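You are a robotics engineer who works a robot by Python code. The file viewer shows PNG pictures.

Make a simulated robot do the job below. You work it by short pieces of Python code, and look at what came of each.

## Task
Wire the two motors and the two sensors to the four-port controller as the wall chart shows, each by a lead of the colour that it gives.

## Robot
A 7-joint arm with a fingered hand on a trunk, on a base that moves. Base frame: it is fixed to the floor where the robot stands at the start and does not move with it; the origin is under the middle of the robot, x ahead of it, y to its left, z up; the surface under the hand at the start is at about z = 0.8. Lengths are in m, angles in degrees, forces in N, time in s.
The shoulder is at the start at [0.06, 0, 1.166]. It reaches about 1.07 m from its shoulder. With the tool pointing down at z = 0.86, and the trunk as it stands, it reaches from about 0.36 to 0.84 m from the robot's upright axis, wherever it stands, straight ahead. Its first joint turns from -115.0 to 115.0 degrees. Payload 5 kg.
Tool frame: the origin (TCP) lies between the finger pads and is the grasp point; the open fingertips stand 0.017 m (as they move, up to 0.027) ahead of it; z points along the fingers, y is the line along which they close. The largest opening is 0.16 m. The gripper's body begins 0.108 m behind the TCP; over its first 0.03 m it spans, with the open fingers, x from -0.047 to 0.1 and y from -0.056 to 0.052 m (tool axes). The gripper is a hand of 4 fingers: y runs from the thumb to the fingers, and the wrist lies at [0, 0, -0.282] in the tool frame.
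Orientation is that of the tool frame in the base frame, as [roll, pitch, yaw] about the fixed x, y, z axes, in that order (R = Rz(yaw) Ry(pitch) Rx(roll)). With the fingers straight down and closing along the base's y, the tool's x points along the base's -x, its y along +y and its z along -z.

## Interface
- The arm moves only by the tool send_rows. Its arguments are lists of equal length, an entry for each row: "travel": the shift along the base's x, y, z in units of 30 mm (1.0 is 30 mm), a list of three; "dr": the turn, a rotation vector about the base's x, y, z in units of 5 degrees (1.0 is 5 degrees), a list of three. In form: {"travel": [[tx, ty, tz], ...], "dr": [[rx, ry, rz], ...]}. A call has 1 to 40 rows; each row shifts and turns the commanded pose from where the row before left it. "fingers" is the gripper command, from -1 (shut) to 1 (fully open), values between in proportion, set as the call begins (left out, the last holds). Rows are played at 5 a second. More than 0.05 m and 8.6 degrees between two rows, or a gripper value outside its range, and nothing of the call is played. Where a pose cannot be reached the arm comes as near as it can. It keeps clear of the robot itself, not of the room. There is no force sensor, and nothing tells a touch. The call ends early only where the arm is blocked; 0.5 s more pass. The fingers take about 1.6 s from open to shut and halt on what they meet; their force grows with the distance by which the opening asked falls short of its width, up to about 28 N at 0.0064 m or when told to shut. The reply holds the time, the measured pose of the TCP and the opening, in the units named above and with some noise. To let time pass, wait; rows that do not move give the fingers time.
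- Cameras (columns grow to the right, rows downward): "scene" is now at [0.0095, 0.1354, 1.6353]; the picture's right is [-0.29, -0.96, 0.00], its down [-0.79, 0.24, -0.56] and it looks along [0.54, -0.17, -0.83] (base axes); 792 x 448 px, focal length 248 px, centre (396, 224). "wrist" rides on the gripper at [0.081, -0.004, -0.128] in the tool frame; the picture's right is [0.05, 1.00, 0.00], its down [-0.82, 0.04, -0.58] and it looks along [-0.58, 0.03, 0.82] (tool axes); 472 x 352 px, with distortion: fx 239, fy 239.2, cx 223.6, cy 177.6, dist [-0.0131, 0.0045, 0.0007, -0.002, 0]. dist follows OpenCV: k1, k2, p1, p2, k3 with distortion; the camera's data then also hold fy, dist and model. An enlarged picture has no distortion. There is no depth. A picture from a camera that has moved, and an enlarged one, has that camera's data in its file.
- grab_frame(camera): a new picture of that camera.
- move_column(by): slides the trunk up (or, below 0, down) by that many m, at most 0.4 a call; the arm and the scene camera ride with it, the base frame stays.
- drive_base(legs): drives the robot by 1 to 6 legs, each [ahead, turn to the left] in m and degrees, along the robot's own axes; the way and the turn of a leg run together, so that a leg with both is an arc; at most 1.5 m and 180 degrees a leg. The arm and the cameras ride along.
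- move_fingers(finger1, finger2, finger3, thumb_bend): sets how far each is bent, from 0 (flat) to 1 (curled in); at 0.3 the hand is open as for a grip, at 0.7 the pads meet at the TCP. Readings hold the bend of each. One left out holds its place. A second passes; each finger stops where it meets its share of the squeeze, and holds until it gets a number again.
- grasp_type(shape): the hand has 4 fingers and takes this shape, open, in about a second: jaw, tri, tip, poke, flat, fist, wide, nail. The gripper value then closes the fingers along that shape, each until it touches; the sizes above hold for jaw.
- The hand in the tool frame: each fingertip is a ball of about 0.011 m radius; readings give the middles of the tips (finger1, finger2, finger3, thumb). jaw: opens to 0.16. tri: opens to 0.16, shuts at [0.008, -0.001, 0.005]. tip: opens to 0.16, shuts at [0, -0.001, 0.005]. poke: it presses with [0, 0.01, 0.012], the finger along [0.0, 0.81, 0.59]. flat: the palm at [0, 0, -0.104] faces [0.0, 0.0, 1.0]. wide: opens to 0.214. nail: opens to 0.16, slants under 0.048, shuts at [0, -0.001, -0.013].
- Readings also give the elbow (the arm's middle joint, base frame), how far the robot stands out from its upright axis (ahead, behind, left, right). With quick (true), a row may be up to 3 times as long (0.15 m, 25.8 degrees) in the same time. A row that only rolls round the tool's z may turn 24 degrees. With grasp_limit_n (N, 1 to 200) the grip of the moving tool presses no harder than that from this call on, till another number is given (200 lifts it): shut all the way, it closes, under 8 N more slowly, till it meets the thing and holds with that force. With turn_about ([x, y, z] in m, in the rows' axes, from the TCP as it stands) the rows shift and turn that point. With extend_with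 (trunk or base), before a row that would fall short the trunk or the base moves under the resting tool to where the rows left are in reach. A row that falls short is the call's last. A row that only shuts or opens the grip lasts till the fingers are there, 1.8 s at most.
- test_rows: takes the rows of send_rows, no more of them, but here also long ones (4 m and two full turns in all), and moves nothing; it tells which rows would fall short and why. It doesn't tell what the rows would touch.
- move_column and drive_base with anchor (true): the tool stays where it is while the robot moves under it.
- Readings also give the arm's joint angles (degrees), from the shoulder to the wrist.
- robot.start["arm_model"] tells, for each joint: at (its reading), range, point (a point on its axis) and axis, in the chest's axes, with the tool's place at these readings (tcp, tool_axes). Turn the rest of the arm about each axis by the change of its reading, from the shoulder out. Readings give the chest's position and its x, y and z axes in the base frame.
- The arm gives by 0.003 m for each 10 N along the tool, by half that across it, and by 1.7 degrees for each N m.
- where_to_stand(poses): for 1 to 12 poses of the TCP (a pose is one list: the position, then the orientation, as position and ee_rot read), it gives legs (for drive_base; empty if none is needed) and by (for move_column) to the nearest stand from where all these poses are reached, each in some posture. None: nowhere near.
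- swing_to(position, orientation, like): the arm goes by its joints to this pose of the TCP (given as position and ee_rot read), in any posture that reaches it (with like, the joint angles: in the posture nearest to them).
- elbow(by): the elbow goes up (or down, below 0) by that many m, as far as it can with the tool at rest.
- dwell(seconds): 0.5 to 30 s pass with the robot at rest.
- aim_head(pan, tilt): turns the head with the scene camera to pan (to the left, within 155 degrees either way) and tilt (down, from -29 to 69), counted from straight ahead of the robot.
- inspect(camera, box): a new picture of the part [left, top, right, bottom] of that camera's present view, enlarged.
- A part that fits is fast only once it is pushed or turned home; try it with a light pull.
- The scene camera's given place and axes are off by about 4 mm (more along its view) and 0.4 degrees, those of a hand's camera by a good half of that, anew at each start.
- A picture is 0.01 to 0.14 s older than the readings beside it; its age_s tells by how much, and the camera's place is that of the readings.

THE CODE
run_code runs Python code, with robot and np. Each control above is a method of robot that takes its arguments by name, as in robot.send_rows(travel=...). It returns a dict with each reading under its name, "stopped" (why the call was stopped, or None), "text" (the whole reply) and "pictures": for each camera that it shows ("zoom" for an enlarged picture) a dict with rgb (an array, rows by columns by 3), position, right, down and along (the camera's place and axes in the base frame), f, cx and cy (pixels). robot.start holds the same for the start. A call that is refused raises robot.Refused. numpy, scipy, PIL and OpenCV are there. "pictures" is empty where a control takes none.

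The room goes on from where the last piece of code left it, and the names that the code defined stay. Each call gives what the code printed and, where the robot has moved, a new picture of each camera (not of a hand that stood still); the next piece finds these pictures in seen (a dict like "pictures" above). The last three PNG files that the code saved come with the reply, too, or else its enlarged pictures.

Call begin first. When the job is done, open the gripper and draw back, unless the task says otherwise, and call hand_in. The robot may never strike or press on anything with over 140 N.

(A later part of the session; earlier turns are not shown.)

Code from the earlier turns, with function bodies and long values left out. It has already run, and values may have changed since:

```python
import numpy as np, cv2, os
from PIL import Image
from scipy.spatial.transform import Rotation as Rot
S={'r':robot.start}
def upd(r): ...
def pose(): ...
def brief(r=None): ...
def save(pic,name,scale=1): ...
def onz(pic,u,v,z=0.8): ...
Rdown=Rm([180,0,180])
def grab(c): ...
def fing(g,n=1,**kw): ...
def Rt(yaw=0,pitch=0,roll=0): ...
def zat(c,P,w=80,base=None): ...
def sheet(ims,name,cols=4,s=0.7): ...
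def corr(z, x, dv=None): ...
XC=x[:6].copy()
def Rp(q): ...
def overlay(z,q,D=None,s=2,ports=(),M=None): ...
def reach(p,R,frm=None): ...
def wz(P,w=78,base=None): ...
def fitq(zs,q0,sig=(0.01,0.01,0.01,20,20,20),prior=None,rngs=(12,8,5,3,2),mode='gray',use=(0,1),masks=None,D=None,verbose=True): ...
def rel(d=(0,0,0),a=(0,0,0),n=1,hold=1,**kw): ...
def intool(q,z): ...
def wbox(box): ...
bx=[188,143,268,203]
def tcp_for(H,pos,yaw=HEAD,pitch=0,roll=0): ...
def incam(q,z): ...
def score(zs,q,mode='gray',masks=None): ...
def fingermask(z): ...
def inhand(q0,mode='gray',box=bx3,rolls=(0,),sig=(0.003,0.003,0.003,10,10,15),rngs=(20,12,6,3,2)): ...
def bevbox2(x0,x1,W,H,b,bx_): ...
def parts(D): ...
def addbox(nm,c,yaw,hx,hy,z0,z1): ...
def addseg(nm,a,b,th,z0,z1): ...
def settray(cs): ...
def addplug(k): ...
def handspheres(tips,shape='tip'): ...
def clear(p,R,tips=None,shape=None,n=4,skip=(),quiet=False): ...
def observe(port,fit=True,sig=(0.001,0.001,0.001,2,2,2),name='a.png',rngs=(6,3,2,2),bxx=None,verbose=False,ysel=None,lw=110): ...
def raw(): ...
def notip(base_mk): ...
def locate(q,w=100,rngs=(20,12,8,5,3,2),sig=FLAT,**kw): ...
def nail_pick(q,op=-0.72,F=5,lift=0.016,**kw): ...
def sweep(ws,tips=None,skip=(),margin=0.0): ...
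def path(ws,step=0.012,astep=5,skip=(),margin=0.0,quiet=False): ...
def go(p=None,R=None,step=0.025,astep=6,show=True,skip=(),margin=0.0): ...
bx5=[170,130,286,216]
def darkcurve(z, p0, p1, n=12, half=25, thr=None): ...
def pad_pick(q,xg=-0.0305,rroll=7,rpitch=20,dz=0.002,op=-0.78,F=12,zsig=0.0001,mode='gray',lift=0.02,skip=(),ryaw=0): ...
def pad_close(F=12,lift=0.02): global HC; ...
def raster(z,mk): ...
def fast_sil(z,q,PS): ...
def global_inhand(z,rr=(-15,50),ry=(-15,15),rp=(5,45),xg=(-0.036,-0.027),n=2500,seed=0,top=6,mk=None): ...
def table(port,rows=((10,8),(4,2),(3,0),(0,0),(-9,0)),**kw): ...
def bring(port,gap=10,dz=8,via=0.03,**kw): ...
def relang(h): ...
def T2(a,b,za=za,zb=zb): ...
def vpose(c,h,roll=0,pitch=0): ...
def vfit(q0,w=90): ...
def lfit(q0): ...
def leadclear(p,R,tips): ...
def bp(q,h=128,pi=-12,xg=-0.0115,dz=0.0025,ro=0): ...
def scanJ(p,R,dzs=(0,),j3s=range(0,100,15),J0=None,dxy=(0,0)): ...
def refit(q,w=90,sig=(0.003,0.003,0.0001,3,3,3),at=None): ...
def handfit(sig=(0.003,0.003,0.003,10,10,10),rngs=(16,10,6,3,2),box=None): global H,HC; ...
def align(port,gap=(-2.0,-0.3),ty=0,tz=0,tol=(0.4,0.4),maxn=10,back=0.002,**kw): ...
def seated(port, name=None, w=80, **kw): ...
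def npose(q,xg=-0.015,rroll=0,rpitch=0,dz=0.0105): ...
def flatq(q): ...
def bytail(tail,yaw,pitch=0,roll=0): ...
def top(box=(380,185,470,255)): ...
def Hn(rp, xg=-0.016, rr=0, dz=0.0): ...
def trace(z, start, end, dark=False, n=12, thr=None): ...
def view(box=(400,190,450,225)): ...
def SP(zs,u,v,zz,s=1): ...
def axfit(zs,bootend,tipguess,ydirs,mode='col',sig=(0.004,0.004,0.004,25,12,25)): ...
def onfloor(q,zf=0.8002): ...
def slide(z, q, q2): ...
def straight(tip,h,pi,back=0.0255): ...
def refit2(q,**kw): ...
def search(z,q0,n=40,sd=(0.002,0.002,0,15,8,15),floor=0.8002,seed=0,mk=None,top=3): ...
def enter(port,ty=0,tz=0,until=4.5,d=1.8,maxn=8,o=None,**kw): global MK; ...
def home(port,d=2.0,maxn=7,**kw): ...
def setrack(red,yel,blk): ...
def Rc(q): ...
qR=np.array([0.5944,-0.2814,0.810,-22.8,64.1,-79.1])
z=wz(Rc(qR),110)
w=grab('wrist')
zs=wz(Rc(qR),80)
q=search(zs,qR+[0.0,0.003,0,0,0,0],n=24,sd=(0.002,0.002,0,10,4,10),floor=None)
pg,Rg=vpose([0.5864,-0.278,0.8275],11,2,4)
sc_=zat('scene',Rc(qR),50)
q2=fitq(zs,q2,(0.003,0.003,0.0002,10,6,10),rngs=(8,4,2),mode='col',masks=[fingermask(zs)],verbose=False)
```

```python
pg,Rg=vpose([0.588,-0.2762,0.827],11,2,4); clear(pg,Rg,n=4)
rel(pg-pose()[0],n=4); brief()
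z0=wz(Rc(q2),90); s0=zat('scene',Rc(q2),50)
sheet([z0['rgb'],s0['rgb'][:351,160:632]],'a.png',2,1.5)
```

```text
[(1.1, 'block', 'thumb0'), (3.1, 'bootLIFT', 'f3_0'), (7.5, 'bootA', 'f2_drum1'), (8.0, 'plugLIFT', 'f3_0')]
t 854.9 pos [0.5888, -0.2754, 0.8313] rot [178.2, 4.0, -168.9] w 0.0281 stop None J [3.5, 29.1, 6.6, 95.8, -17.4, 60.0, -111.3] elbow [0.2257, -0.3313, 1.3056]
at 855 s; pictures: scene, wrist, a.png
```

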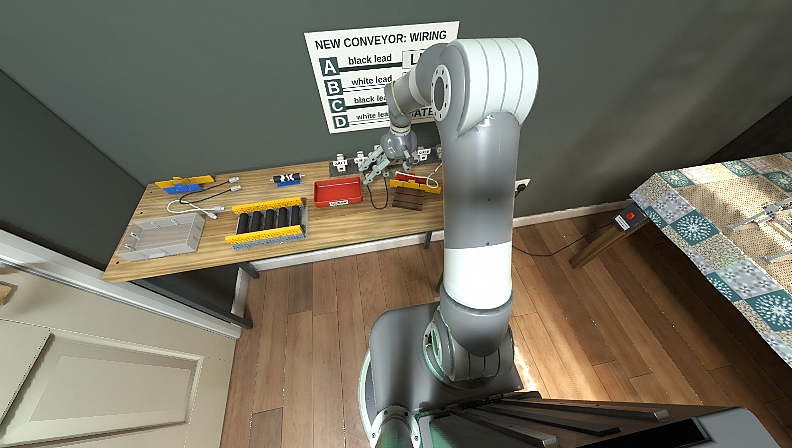

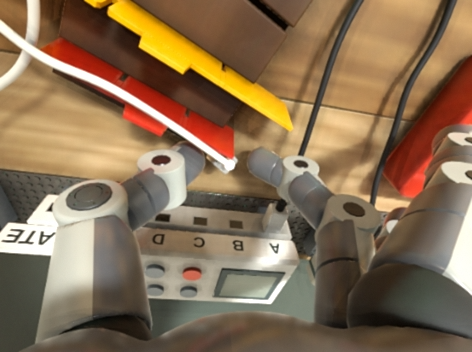

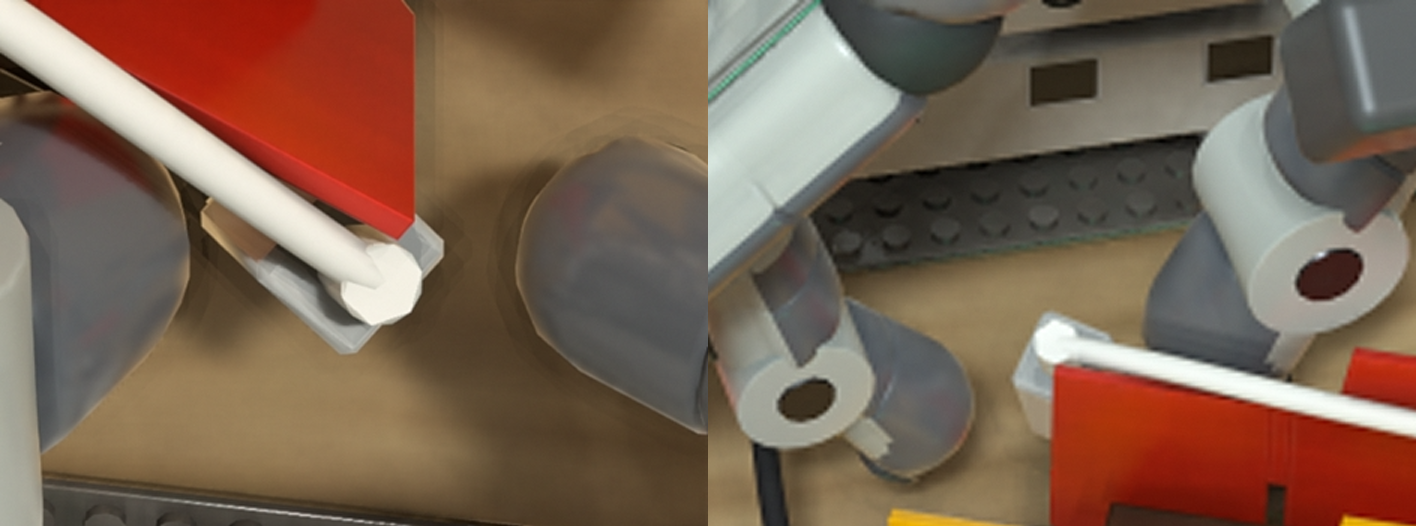

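```python
fing(-1,2,grasp_limit_n=5); z1=wz(Rc(q2),90); s1=zat('scene',Rc(q2),50)
sheet([z1['rgb'],s1['rgb'][:351,160:632]],'a.png',2,1.5)
```

```text
g -1 w 0.0128 bend [0.1, 0.67, 0.11, 0.67] tips [[0.0302, 0.1162, -0.0084], [0.0006, 0.0177, 0.0055], [-0.0303, 0.1151, -0.0071], [-0.0001, -0.0199, 0.0046]]
at 856 s; pictures: scene, wrist, a.png
```

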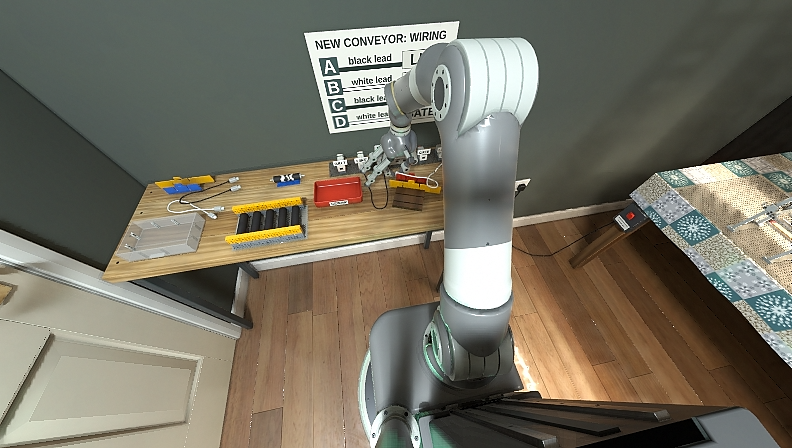

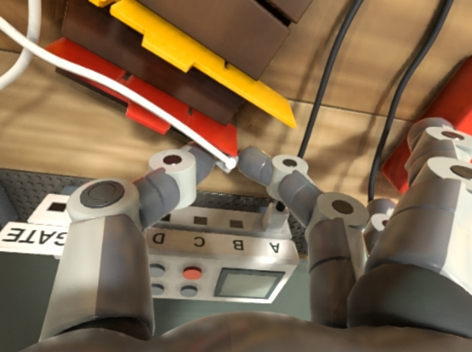

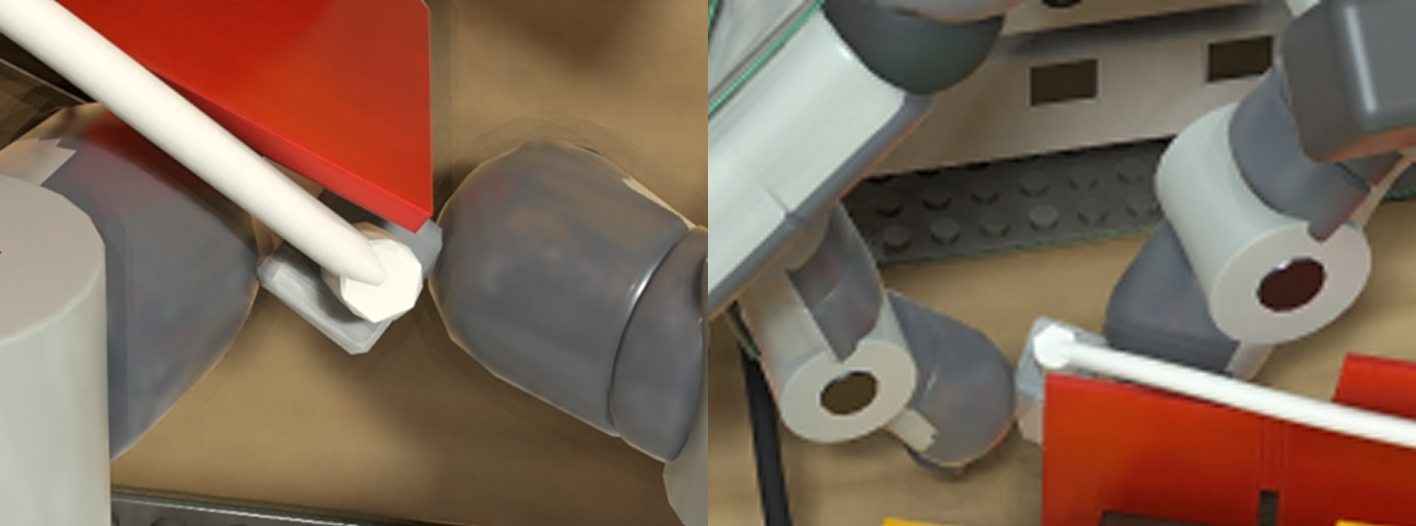

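```python
fing(-1,2,grasp_limit_n=8)
rel([0.001,0,0.012],n=3); upd(robot.move_fingers(finger1=0,finger3=0)); print(S['r']['grip_width'],S['r']['fingertips'])
z1=wbox(bx5); s1=zat('scene',Rc(q2),50)
sheet([z1['rgb'],s1['rgb'][:351,160:632]],'a.png',2,1.5)
```

```text
g -1 w 0.0117 bend [0.15, 0.67, 0.15, 0.67] tips [[0.0304, 0.1092, -0.0037], [0.0003, 0.0169, 0.0065], [-0.0298, 0.1102, -0.0039], [-0.0001, -0.0199, 0.0046]]
0.1243 [[0.0301, 0.1167, -0.0096], [-0.0001, 0.015, 0.0058], [-0.0303, 0.1174, -0.0102], [0.0005, -0.0181, 0.0043]]
at 859 s; pictures: scene, wrist, a.png
```

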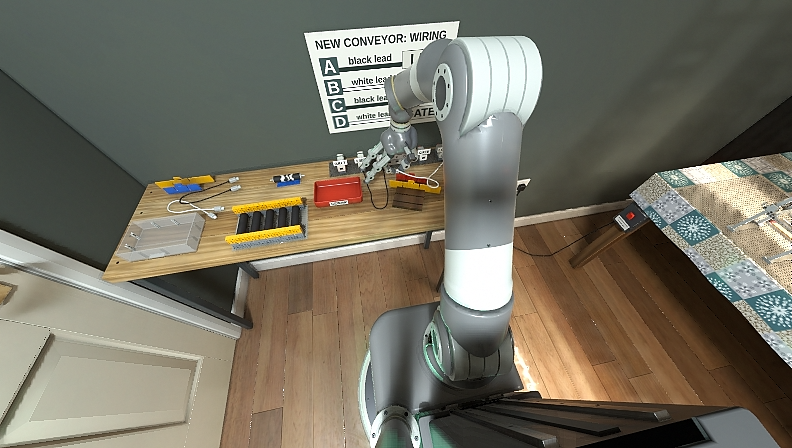

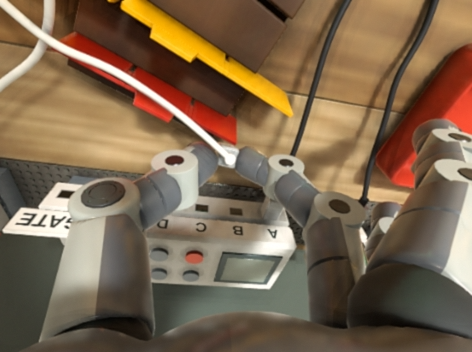

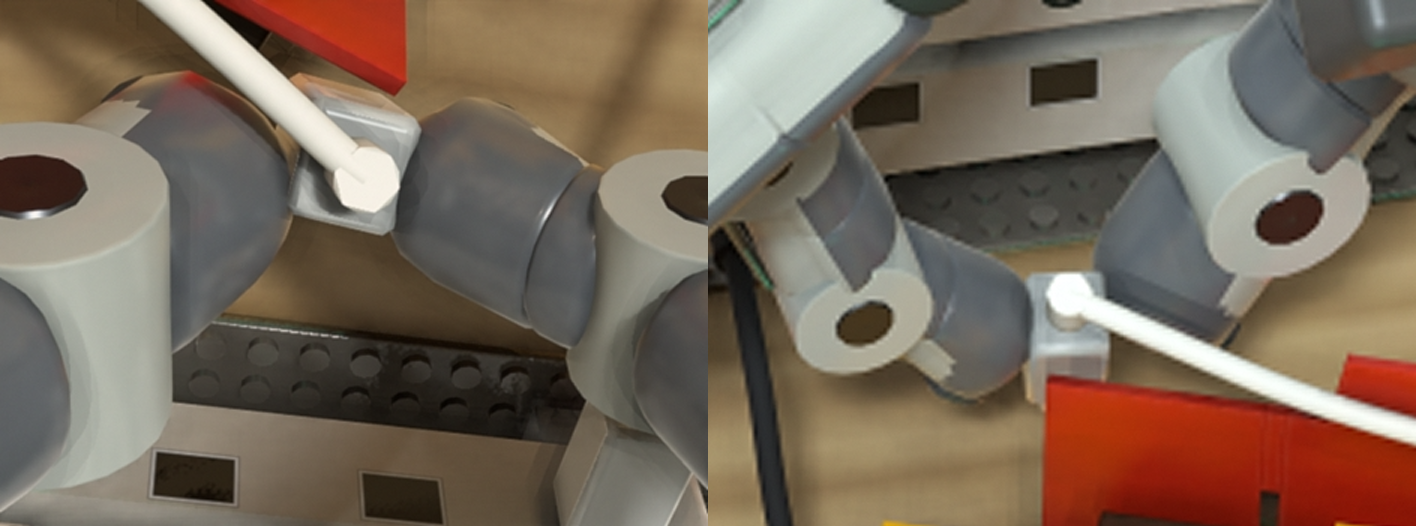

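```python
upd(robot.move_fingers(finger1=0,finger3=0))
z1=wbox(bx); p0,R0=pose(); c=p0+R0@np.array([0,-0.001,0.005])
q0=np.r_[c+np.array([0.004,-0.002,-0.016]),-10,68,-90]
q=search(z1,q0,n=40,sd=(0.002,0.002,0.001,15,6,15),floor=None)
print('pinch in plug',Rp(q).T@(c-q[:3])*1000, Rp(q).T.round(2))
sheet([overlay(z1,q,s=1),top((380,165,460,215))[:351,:]],'a.png',1,1.2)
```

```text
0.65 [  0.5909  -0.2769   0.8237  -1.5791  64.9273 -88.5629] rel [77.6  7.1 69.5] y [-0.9   0.05 -0.42]
0.64 [  0.5905  -0.2769   0.8245   2.0134  64.5061 -85.6946] rel [78.   5.6 68.8] y [-0.9   0.04 -0.43]
0.61 [   0.5917   -0.2812    0.8235  -24.9199   61.204  -107.732 ] rel [75.8 18.2 70. ] y [-0.89  0.08 -0.46]
pinch in plug [-15.749   -4.9733  -0.4275] [[ 0.42 -0.01 -0.91]
 [-0.9   0.05 -0.42]
 [ 0.05  1.    0.01]]
at 860 s; pictures: scene, wrist, a.png
```

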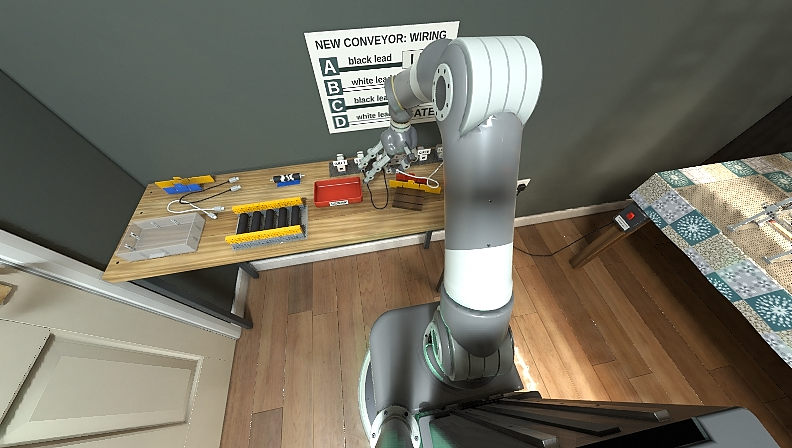

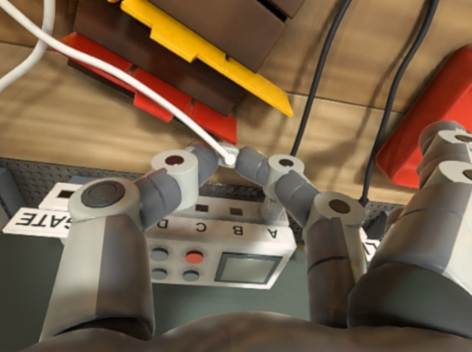

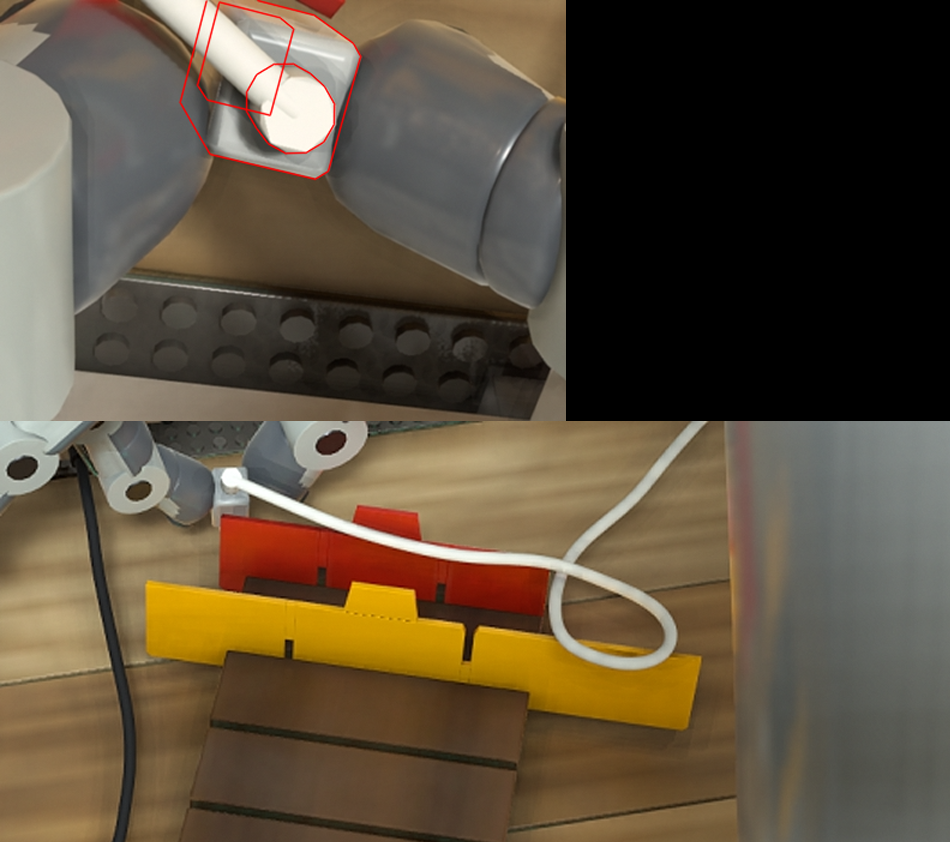

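```python
H=intool(q,z1); HC=incam(q,z1); print(relang(H))
fing(-1,2,grasp_limit_n=12); upd(robot.move_fingers(finger1=0,finger3=0))
p0,R0=pose()
path([(p0+[0,0,0.04],R0),(p0+[-0.03,-0.02,0.12],R0)],step=0.008,skip=('block',)); rel()
brief(); print(S['r']['fingertips'])
sheet([wbox(bx5)['rgb'],top((360,130,470,215))[:,:]],'a.png',1,1.1)
```

```text
[77.6  7.1 69.5]
g -1 w 0.0114 bend [0.14, 0.68, 0.11, 0.67] tips [[0.0305, 0.1101, -0.0053], [-0.0001, 0.0141, 0.0061], [-0.0302, 0.1145, -0.0059], [0.0002, -0.0182, 0.0032]]
t 865.8 pos [0.5584, -0.2964, 0.9656] rot [178.2, 4.1, -168.9] w 0.1263 stop None J [6.0, 17.4, 6.8, 92.7, -21.8, 78.2, -120.0] elbow [0.1592, -0.3373, 1.3428]
t 866.2 pos [0.5583, -0.2963, 0.9655] rot [178.2, 4.1, -168.8] w 0.1263 stop None J [6.0, 17.5, 6.8, 92.6, -21.8, 78.2, -120.0] elbow [0.1592, -0.3373, 1.3428]
[[0.0299, 0.1186, -0.0111], [-0.0001, 0.0141, 0.0061], [-0.0306, 0.1254, -0.0158], [0.0002, -0.0182, 0.0032]]
at 866 s; pictures: scene, wrist, a.png
```

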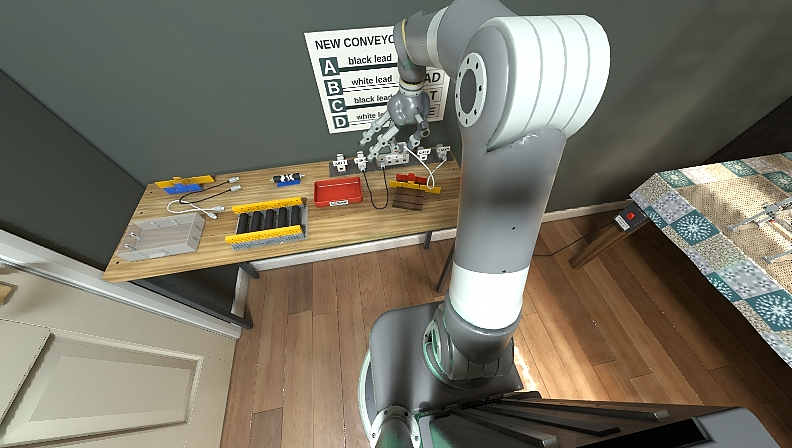

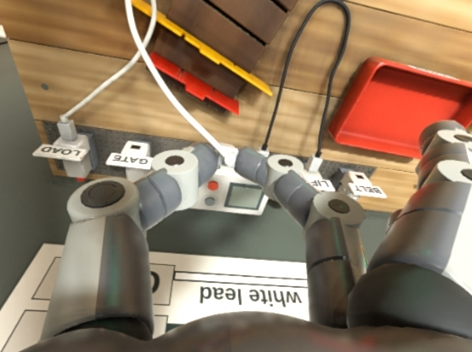

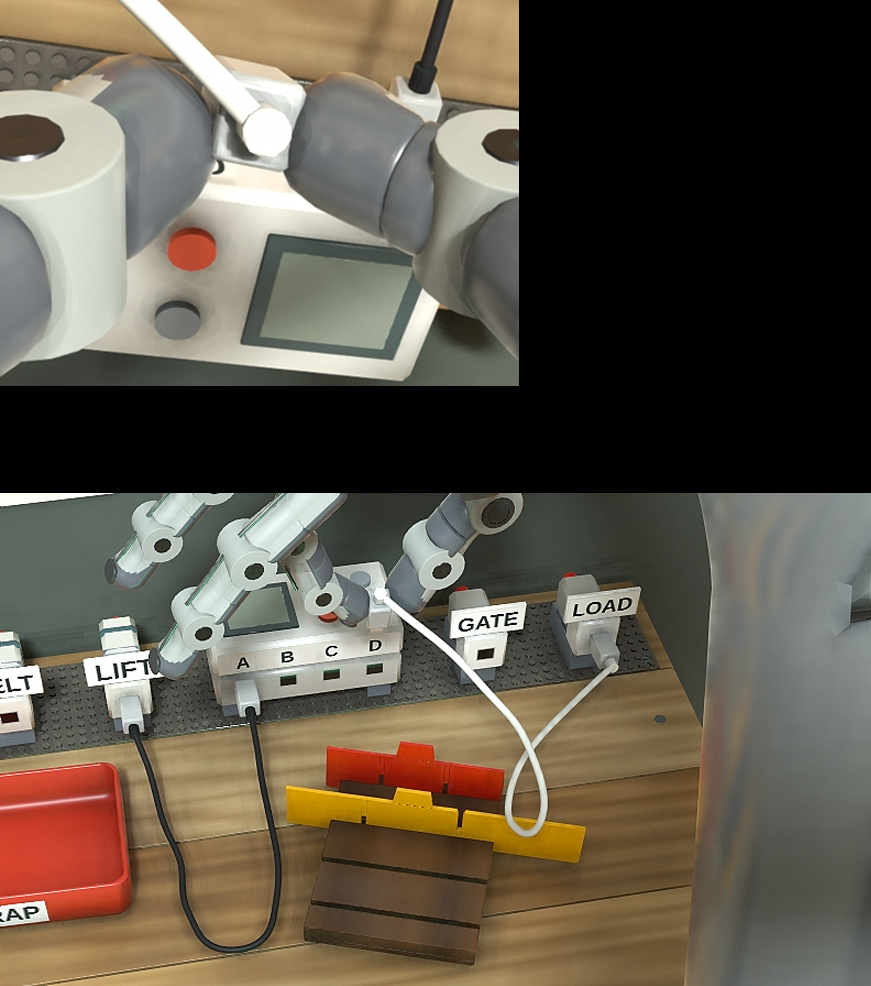

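```python
p0,R0=pose()
path([(np.array([0.50,-0.29,0.97]),R0),(np.array([0.44,-0.29,0.96]),Rt(0,-5,2))],step=0.008); rel()
brief()
w=grab('wrist'); w['tcp'],w['R']=pose(); wb=corr(w,XC)
save(w,'a.png',2); Image.fromarray(top((360,140,470,225))).save('b.png')
```

```text
t 869.9 pos [0.4405, -0.2898, 0.9587] rot [178.1, -5.2, -179.9] w 0.1263 stop None J [5.1, 7.3, 6.7, 106.9, -22.7, 84.1, -110.2] elbow [0.0903, -0.3313, 1.3659]
t 870.3 pos [0.4406, -0.2898, 0.9588] rot [178.1, -5.3, -179.9] w 0.1263 stop None J [5.1, 7.4, 6.7, 106.9, -22.7, 84.1, -110.2] elbow [0.0903, -0.3313, 1.3659]
at 870 s; pictures: scene, wrist, a.png, b.png
```

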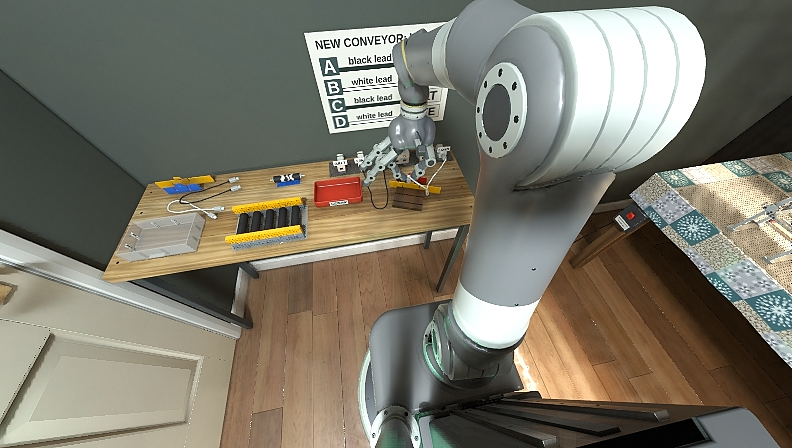

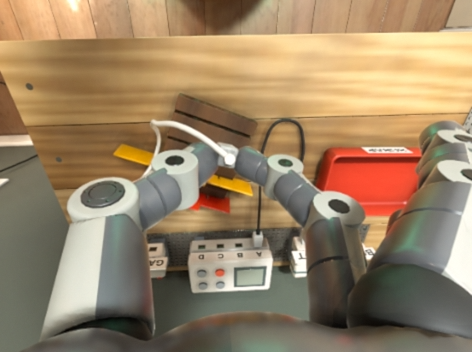

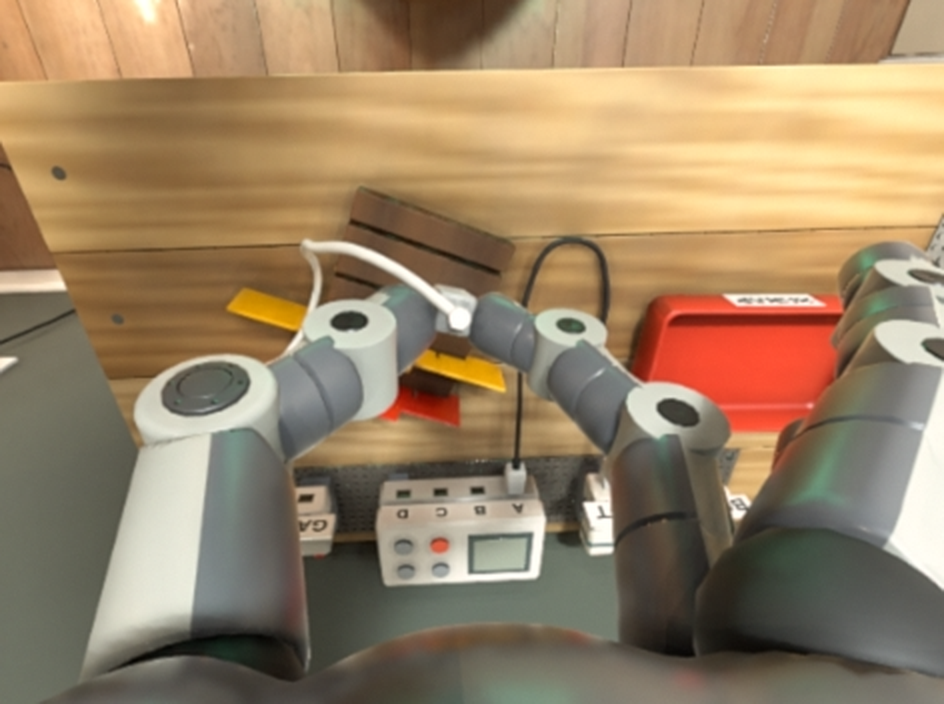

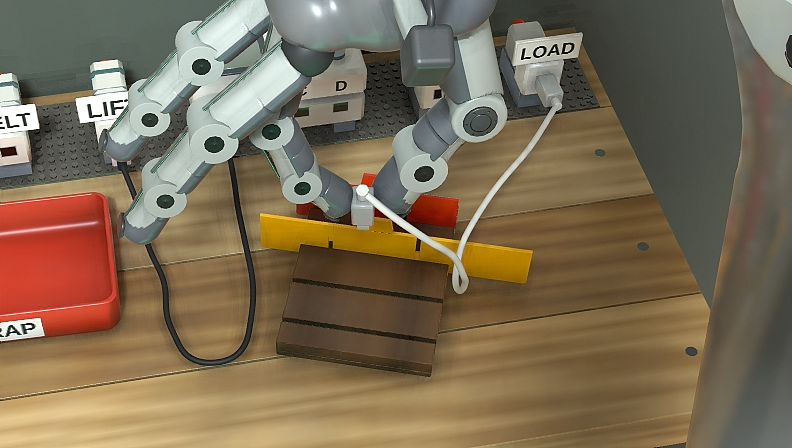

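```python
zb=wbox([150,80,270,170]); save(zb,'a.png',2)
```

```text
at 870 s; pictures: a.png
```

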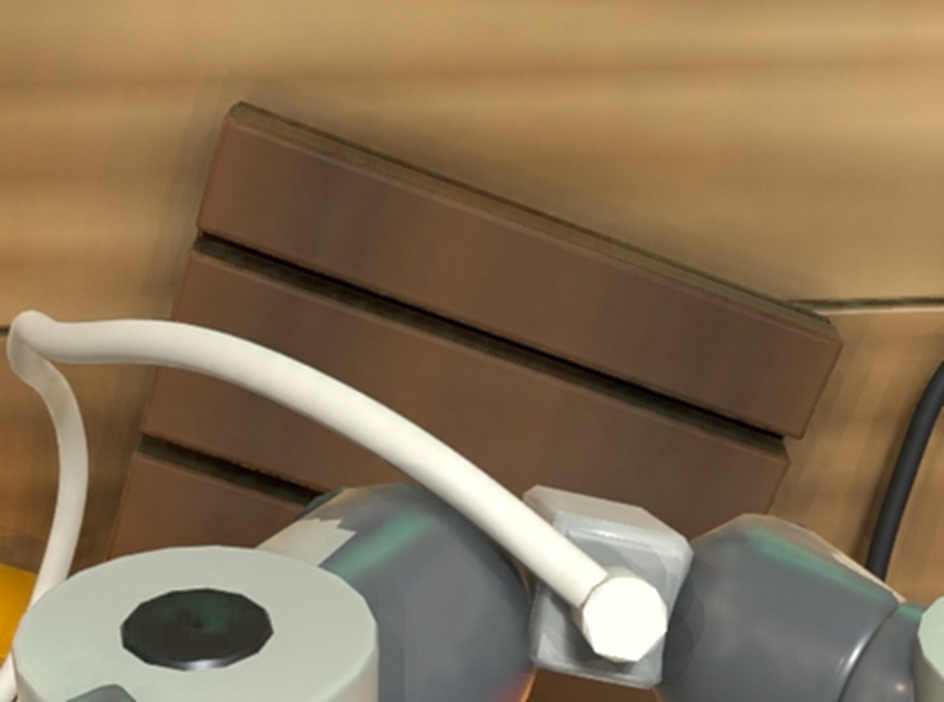

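```python
pts={'RR':(226,115),'RL':(843,343),'s1R':(196,231),'s1L':(803,439),'s1R2':(193,248),'s2R':(140,433),'s2R2':(135,452)}
BP={k:onz(zb,(u+0.5)/2-0.5,(v+0.5)/2-0.5,0.815) for k,(u,v) in pts.items()}
for k,v in BP.items(): print(k,np.round(v,4))
print('bottom RR',onz(zb,120,50,0.8))
ey=BP['RL']-BP['RR']; print(np.linalg.norm(ey),np.degrees(np.arctan2(ey[1],ey[0])))
z1,q=handfit(box=bx,sig=(0.002,0.002,0.002,4,4,4))
```

```text
RR [ 0.4253 -0.3363  0.815 ]
RL [ 0.4557 -0.2421  0.815 ]
s1R [ 0.4422 -0.3414  0.815 ]
s1L [ 0.4716 -0.2466  0.815 ]
s1R2 [ 0.4447 -0.342   0.815 ]
s2R [ 0.4742 -0.3519  0.815 ]
s2R2 [ 0.4774 -0.3528  0.815 ]
bottom RR [ 0.426  -0.3359  0.8   ]
0.09895463772022102 72.10740796750558
score 0.65 q [  0.4391  -0.2907   0.9397 -18.0806  73.4529 -96.5377] rel [79.8  6.9 68.9] pinch in plug [-13.5  -5.   -0.3] dep 172.1
at 870 s; pictures: 2005_zoom.png
```

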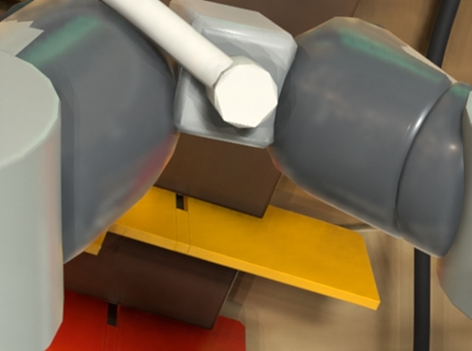

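```python
BO=BP['RR'].copy(); BH=-17.9
def blk(u,v,z=0.815):
    a=np.radians(BH); return np.array([BO[0]+np.cos(a)*u/1000-np.sin(a)*v/1000,BO[1]+np.sin(a)*u/1000+np.cos(a)*v/1000,z])
def toblk(p):
    a=np.radians(BH); d=np.array(p[:2])-BO[:2]; return np.round(np.array([d@[np.cos(a),np.sin(a)],d@[-np.sin(a),np.cos(a)]])*1000,1)
addbox('block',blk(70,50),BH,0.070,0.050,0.8,0.815)
print([toblk(np.array(x)) for x in ((0.4937,-0.4158),(0.5508,-0.2472),(0.541,-0.379),(0.578,-0.273))])
def bytip(tip,yaw,pitch,roll=0):
    Rq=Rp(np.r_[0,0,0,yaw,pitch,roll]); return tcp_for(H,np.array(tip)-Rq[:,0]*0.009,yaw,pitch,roll)
def hang(R): 
    e=Rot.from_matrix(R@Rdown.T).as_euler('ZYX',degrees=True); return np.round([e[0],-e[1],e[2]],1)
for pi in (50,55,60,65,70):
    p,R=bytip(blk(30,31,0.815+0.0034*np.cos(np.radians(pi))+0.001),72,pi); print(pi,p.round(4),hang(R),end=' '); clear(p,R)
p,R=bytip(blk(30,31,0.818),72,60); print(reach(p,R))
```

```text
[array([ 89.6, -54.7]), array([ 92.1, 123.3]), array([123.3,  -5.1]), array([125.9, 107.1])]
50 [ 0.4645 -0.3341  0.8392] [ 5.2 -8.1 46.6] [(-6.8, 'block', 'thumbnail'), (5.5, 'yel', 'thumb2'), (8.2, 'table', 'thumbnail'), (40.5, 'yeltab', 'thumbdrum1')]
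55 [ 0.465  -0.3323  0.8404] [  4.4 -10.   42. ] [(-5.1, 'block', 'thumbnail'), (7.6, 'yel', 'thumb2'), (9.9, 'table', 'thumbnail'), (39.6, 'yeltab', 'thumbdrum1')]
60 [ 0.4657 -0.3304  0.8414] [  3.6 -11.9  37.2] [(-3.4, 'block', 'thumbnail'), (7.6, 'yel', 'thumbdrum2'), (11.6, 'table', 'thumbnail'), (38.5, 'yeltab', 'thumbdrum1')]
65 [ 0.4663 -0.3284  0.8421] [  2.5 -13.7  32.4] [(-1.6, 'block', 'thumbnail'), (7.9, 'yel', 'thumbdrum2'), (13.4, 'table', 'thumbnail'), (37.3, 'yeltab', 'thumbdrum1')]
70 [ 0.467  -0.3263  0.8427] [  1.3 -15.4  27.6] [(0.1, 'block', 'thumbnail'), (12.1, 'yel', 'thumbdrum2'), (15.1, 'table', 'thumbnail'), (36.1, 'yeltab', 'thumbdrum1')]
every row is in reach
fingertips at the last pose, as now bent (base frame): [[0.448, -0.243, 0.927], [0.466, -0.315, 0.846], [0.508, -0.237, 0.923], [0.464, -0.343, 0.829]]
at 870 s; pictures: scene, wrist
```

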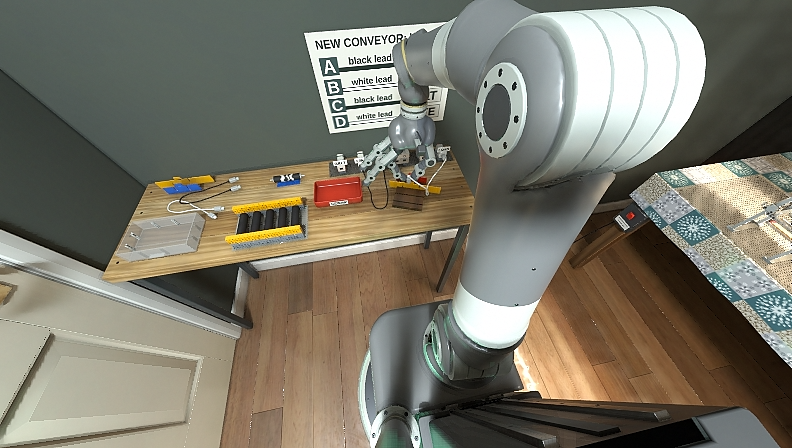

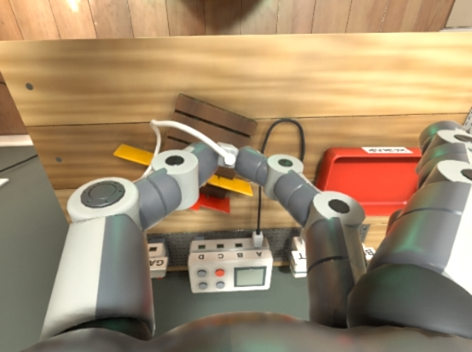

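```python
pd,Rd=bytip(blk(30,33,0.8185),72,67)
path([(pd+[-0.03,-0.02,0.10],Rd),(pd+[-0.03,-0.02,0.06],Rd),(pd+[0,0,0.03],Rd)],step=0.008); rel(); brief()
z1,q=handfit(box=bx,sig=(0.002,0.002,0.002,4,4,4))
sheet([overlay(z1,q,s=1),top((370,160,470,235))],'a.png',1,1.1)
```

```text
t 874.8 pos [0.4676, -0.3258, 0.8734] rot [149.4, -14.2, -178.3] w 0.1262 stop None J [19.4, 26.3, 2.6, 100.9, -1.6, 90.9, -139.7] elbow [0.2019, -0.3887, 1.3173]
t 875.2 pos [0.4678, -0.3259, 0.8732] rot [149.4, -14.2, -178.5] w 0.1262 stop None J [19.4, 26.3, 2.6, 101.0, -1.5, 90.8, -139.7] elbow [0.2019, -0.3887, 1.3173]
score 0.6 q [ 0.4626 -0.3191  0.8584 77.1633 69.2036  1.9197] rel [82.7  8.9 71.4] pinch in plug [-11.2  -5.1  -0.2] dep 170.7
at 875 s; pictures: scene, wrist, a.png
```

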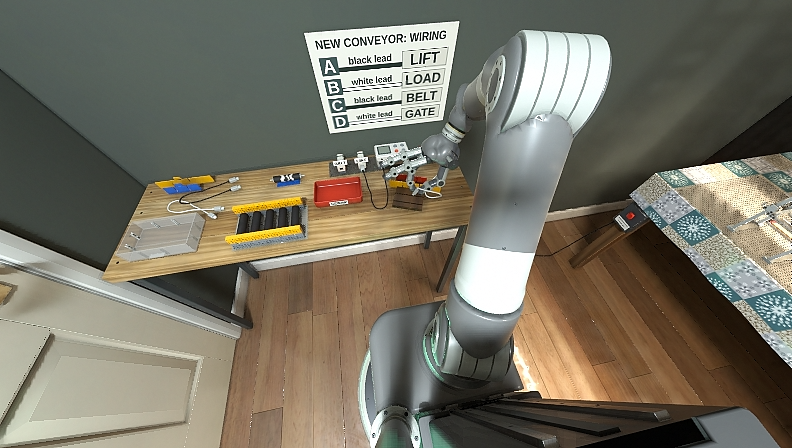

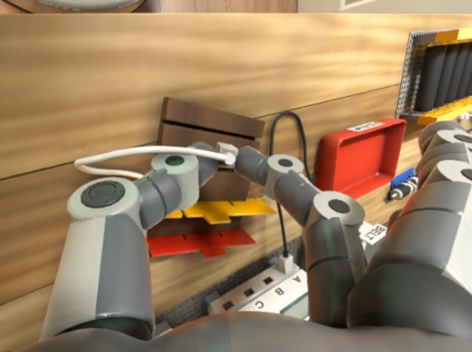

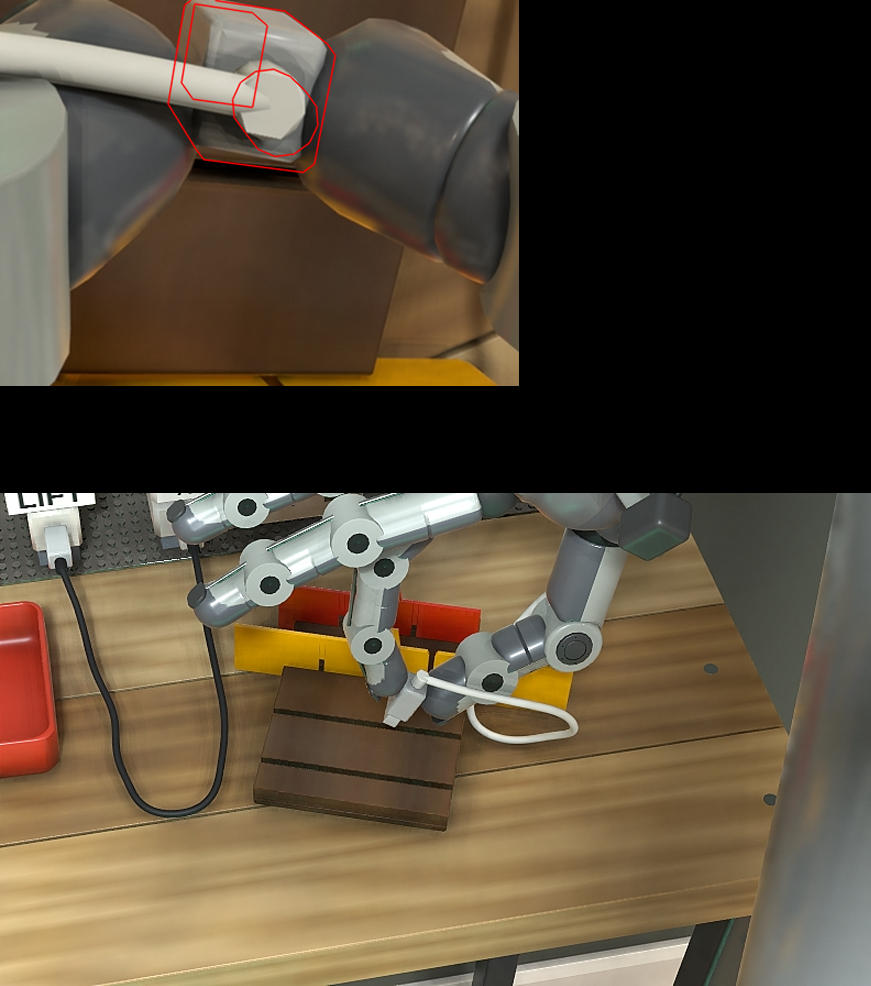

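```python
d=pd-pose()[0]; print(d); rel(d+[0,0,0.001],n=5); brief()
sheet([wbox(bx5)['rgb'],top((395,185,445,215))],'a.png',1,1.1)
```

```text
[-0.0006  0.0003 -0.0296]
t 876.6 pos [0.4684, -0.3257, 0.8433] rot [149.4, -14.3, -178.5] w 0.1262 stop None J [18.3, 28.6, 1.2, 102.1, 0.9, 87.1, -140.3] elbow [0.2158, -0.3899, 1.3064]
at 877 s; pictures: scene, wrist, a.png
```

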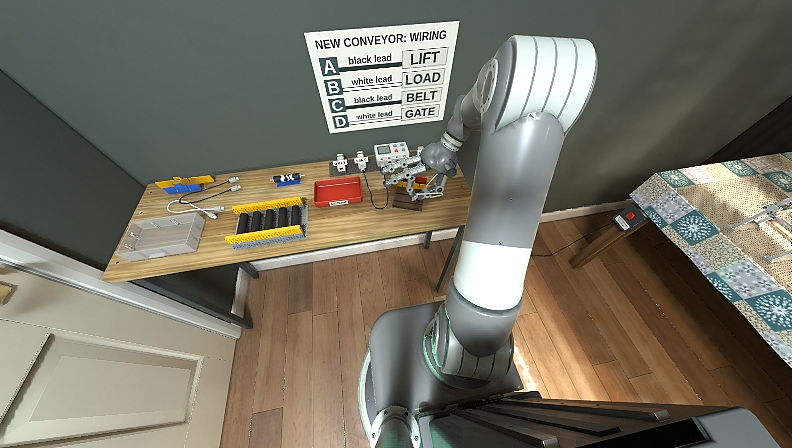

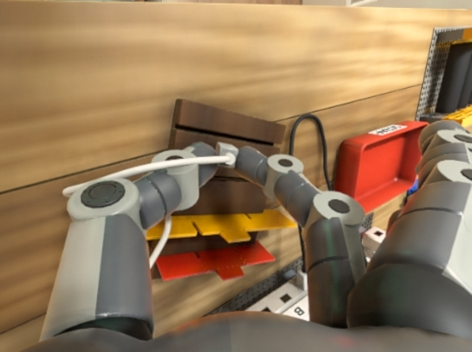

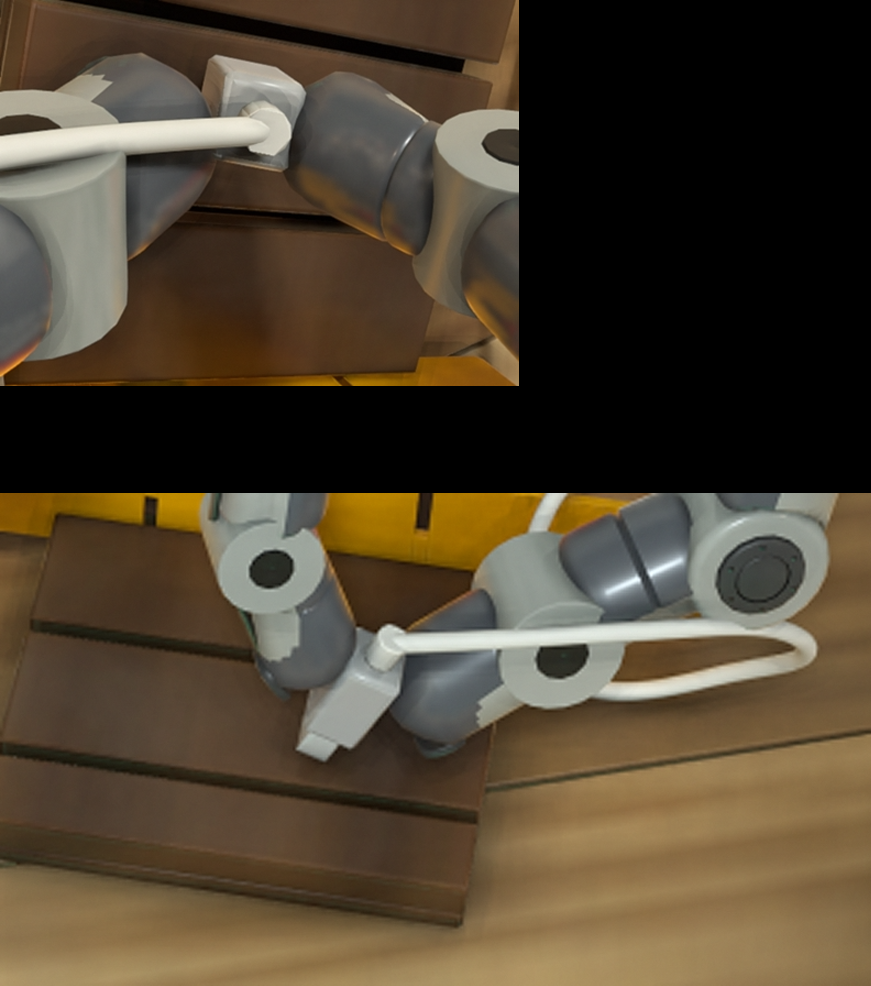

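```python
ims=[]
path([(pd+[0,0,0.02],Rd),(pd+[-0.05,0.03,0.025],Rd),(pd+[-0.085,0.05,0.02],Rd)],step=0.008,skip=('block',)); rel(); ims.append(top((375,165,475,235)))
path([(pd+[-0.095,-0.03,0.012],Rd)],step=0.008); rel(); ims.append(top((375,165,475,235)))
sheet(ims,'a.png',1,1.1); brief()
```

```text
t 880.5 pos [0.382, -0.274, 0.865] rot [149.4, -14.2, -177.4] w 0.1262 stop None J [16.4, 15.5, 3.2, 118.9, 4.6, 81.5, -137.8] elbow [0.1425, -0.3622, 1.3484]
t 883.5 pos [0.3706, -0.3578, 0.8567] rot [149.3, -14.2, -177.8] w 0.1262 stop None J [23.7, 17.8, -0.4, 117.2, -0.7, 85.5, -147.1] elbow [0.1488, -0.3873, 1.3423]
t 883.9 pos [0.3706, -0.3576, 0.8567] rot [149.4, -14.2, -177.8] w 0.1262 stop None J [23.6, 17.8, -0.4, 117.2, -0.8, 85.4, -147.0] elbow [0.1488, -0.3873, 1.3423]
at 884 s; pictures: scene, wrist, a.png
```

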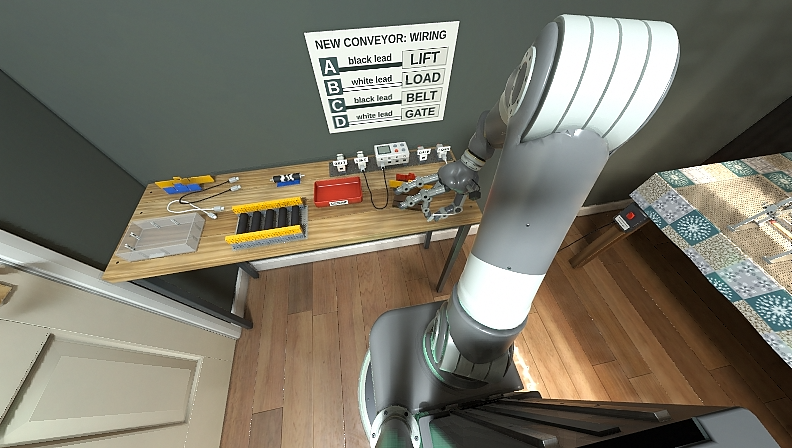

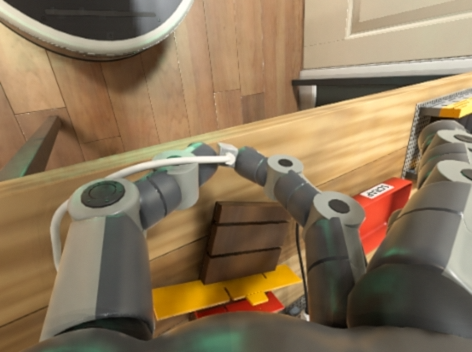

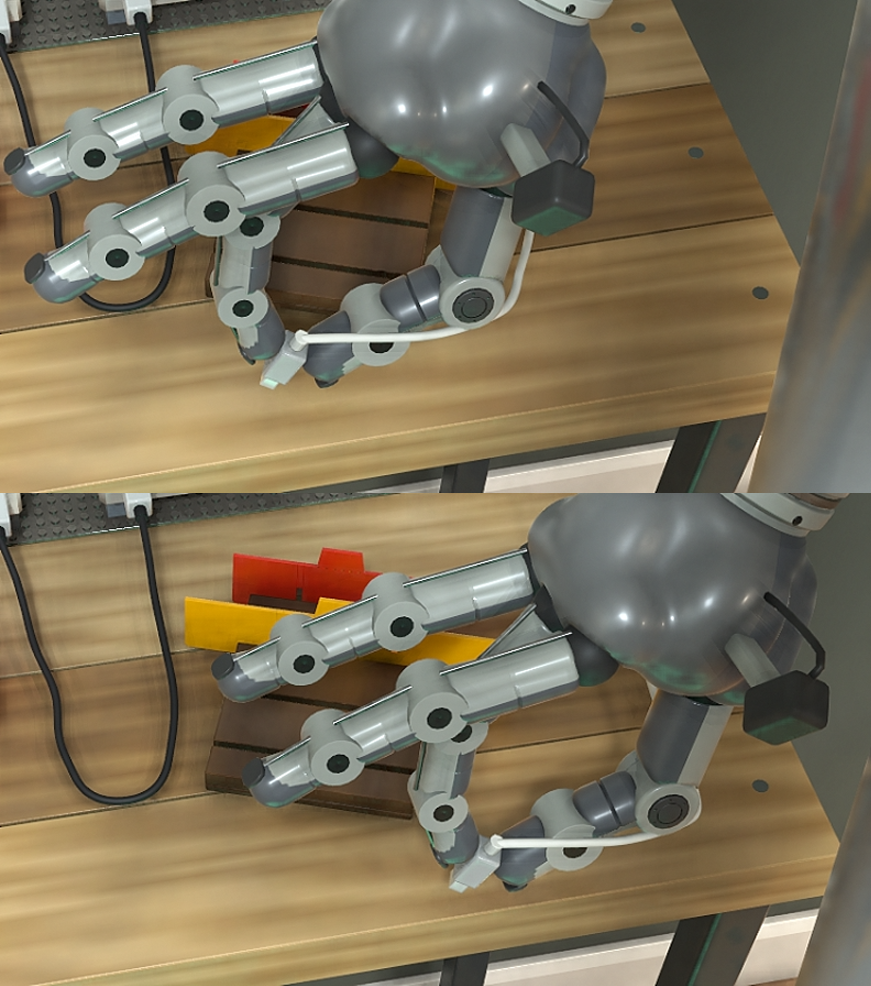

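```python
ims=[]
path([(pd+[-0.05,-0.025,0.014],Rd),(pd+[-0.01,-0.003,0.012],Rd)],step=0.008); rel()
rel(pd+[-0.001,0,0.001]-pose()[0],n=4); brief()
ims.append(top((385,165,485,235)));ims.append(top((395,185,445,215)))
sheet(ims,'a.png',1,1.1)
```

```text
t 886.8 pos [0.4587, -0.3282, 0.8538] rot [149.2, -14.8, -178.3] w 0.1262 stop None J [17.7, 27.2, -0.1, 102.9, 0.2, 88.9, -141.2] elbow [0.2063, -0.3897, 1.3108]
t 888.3 pos [0.4654, -0.3253, 0.8445] rot [149.4, -14.8, -178.4] w 0.1262 stop None J [17.4, 28.7, 0.1, 102.0, 0.8, 87.9, -140.6] elbow [0.2187, -0.3876, 1.3084]
at 888 s; pictures: scene, wrist, a.png
```

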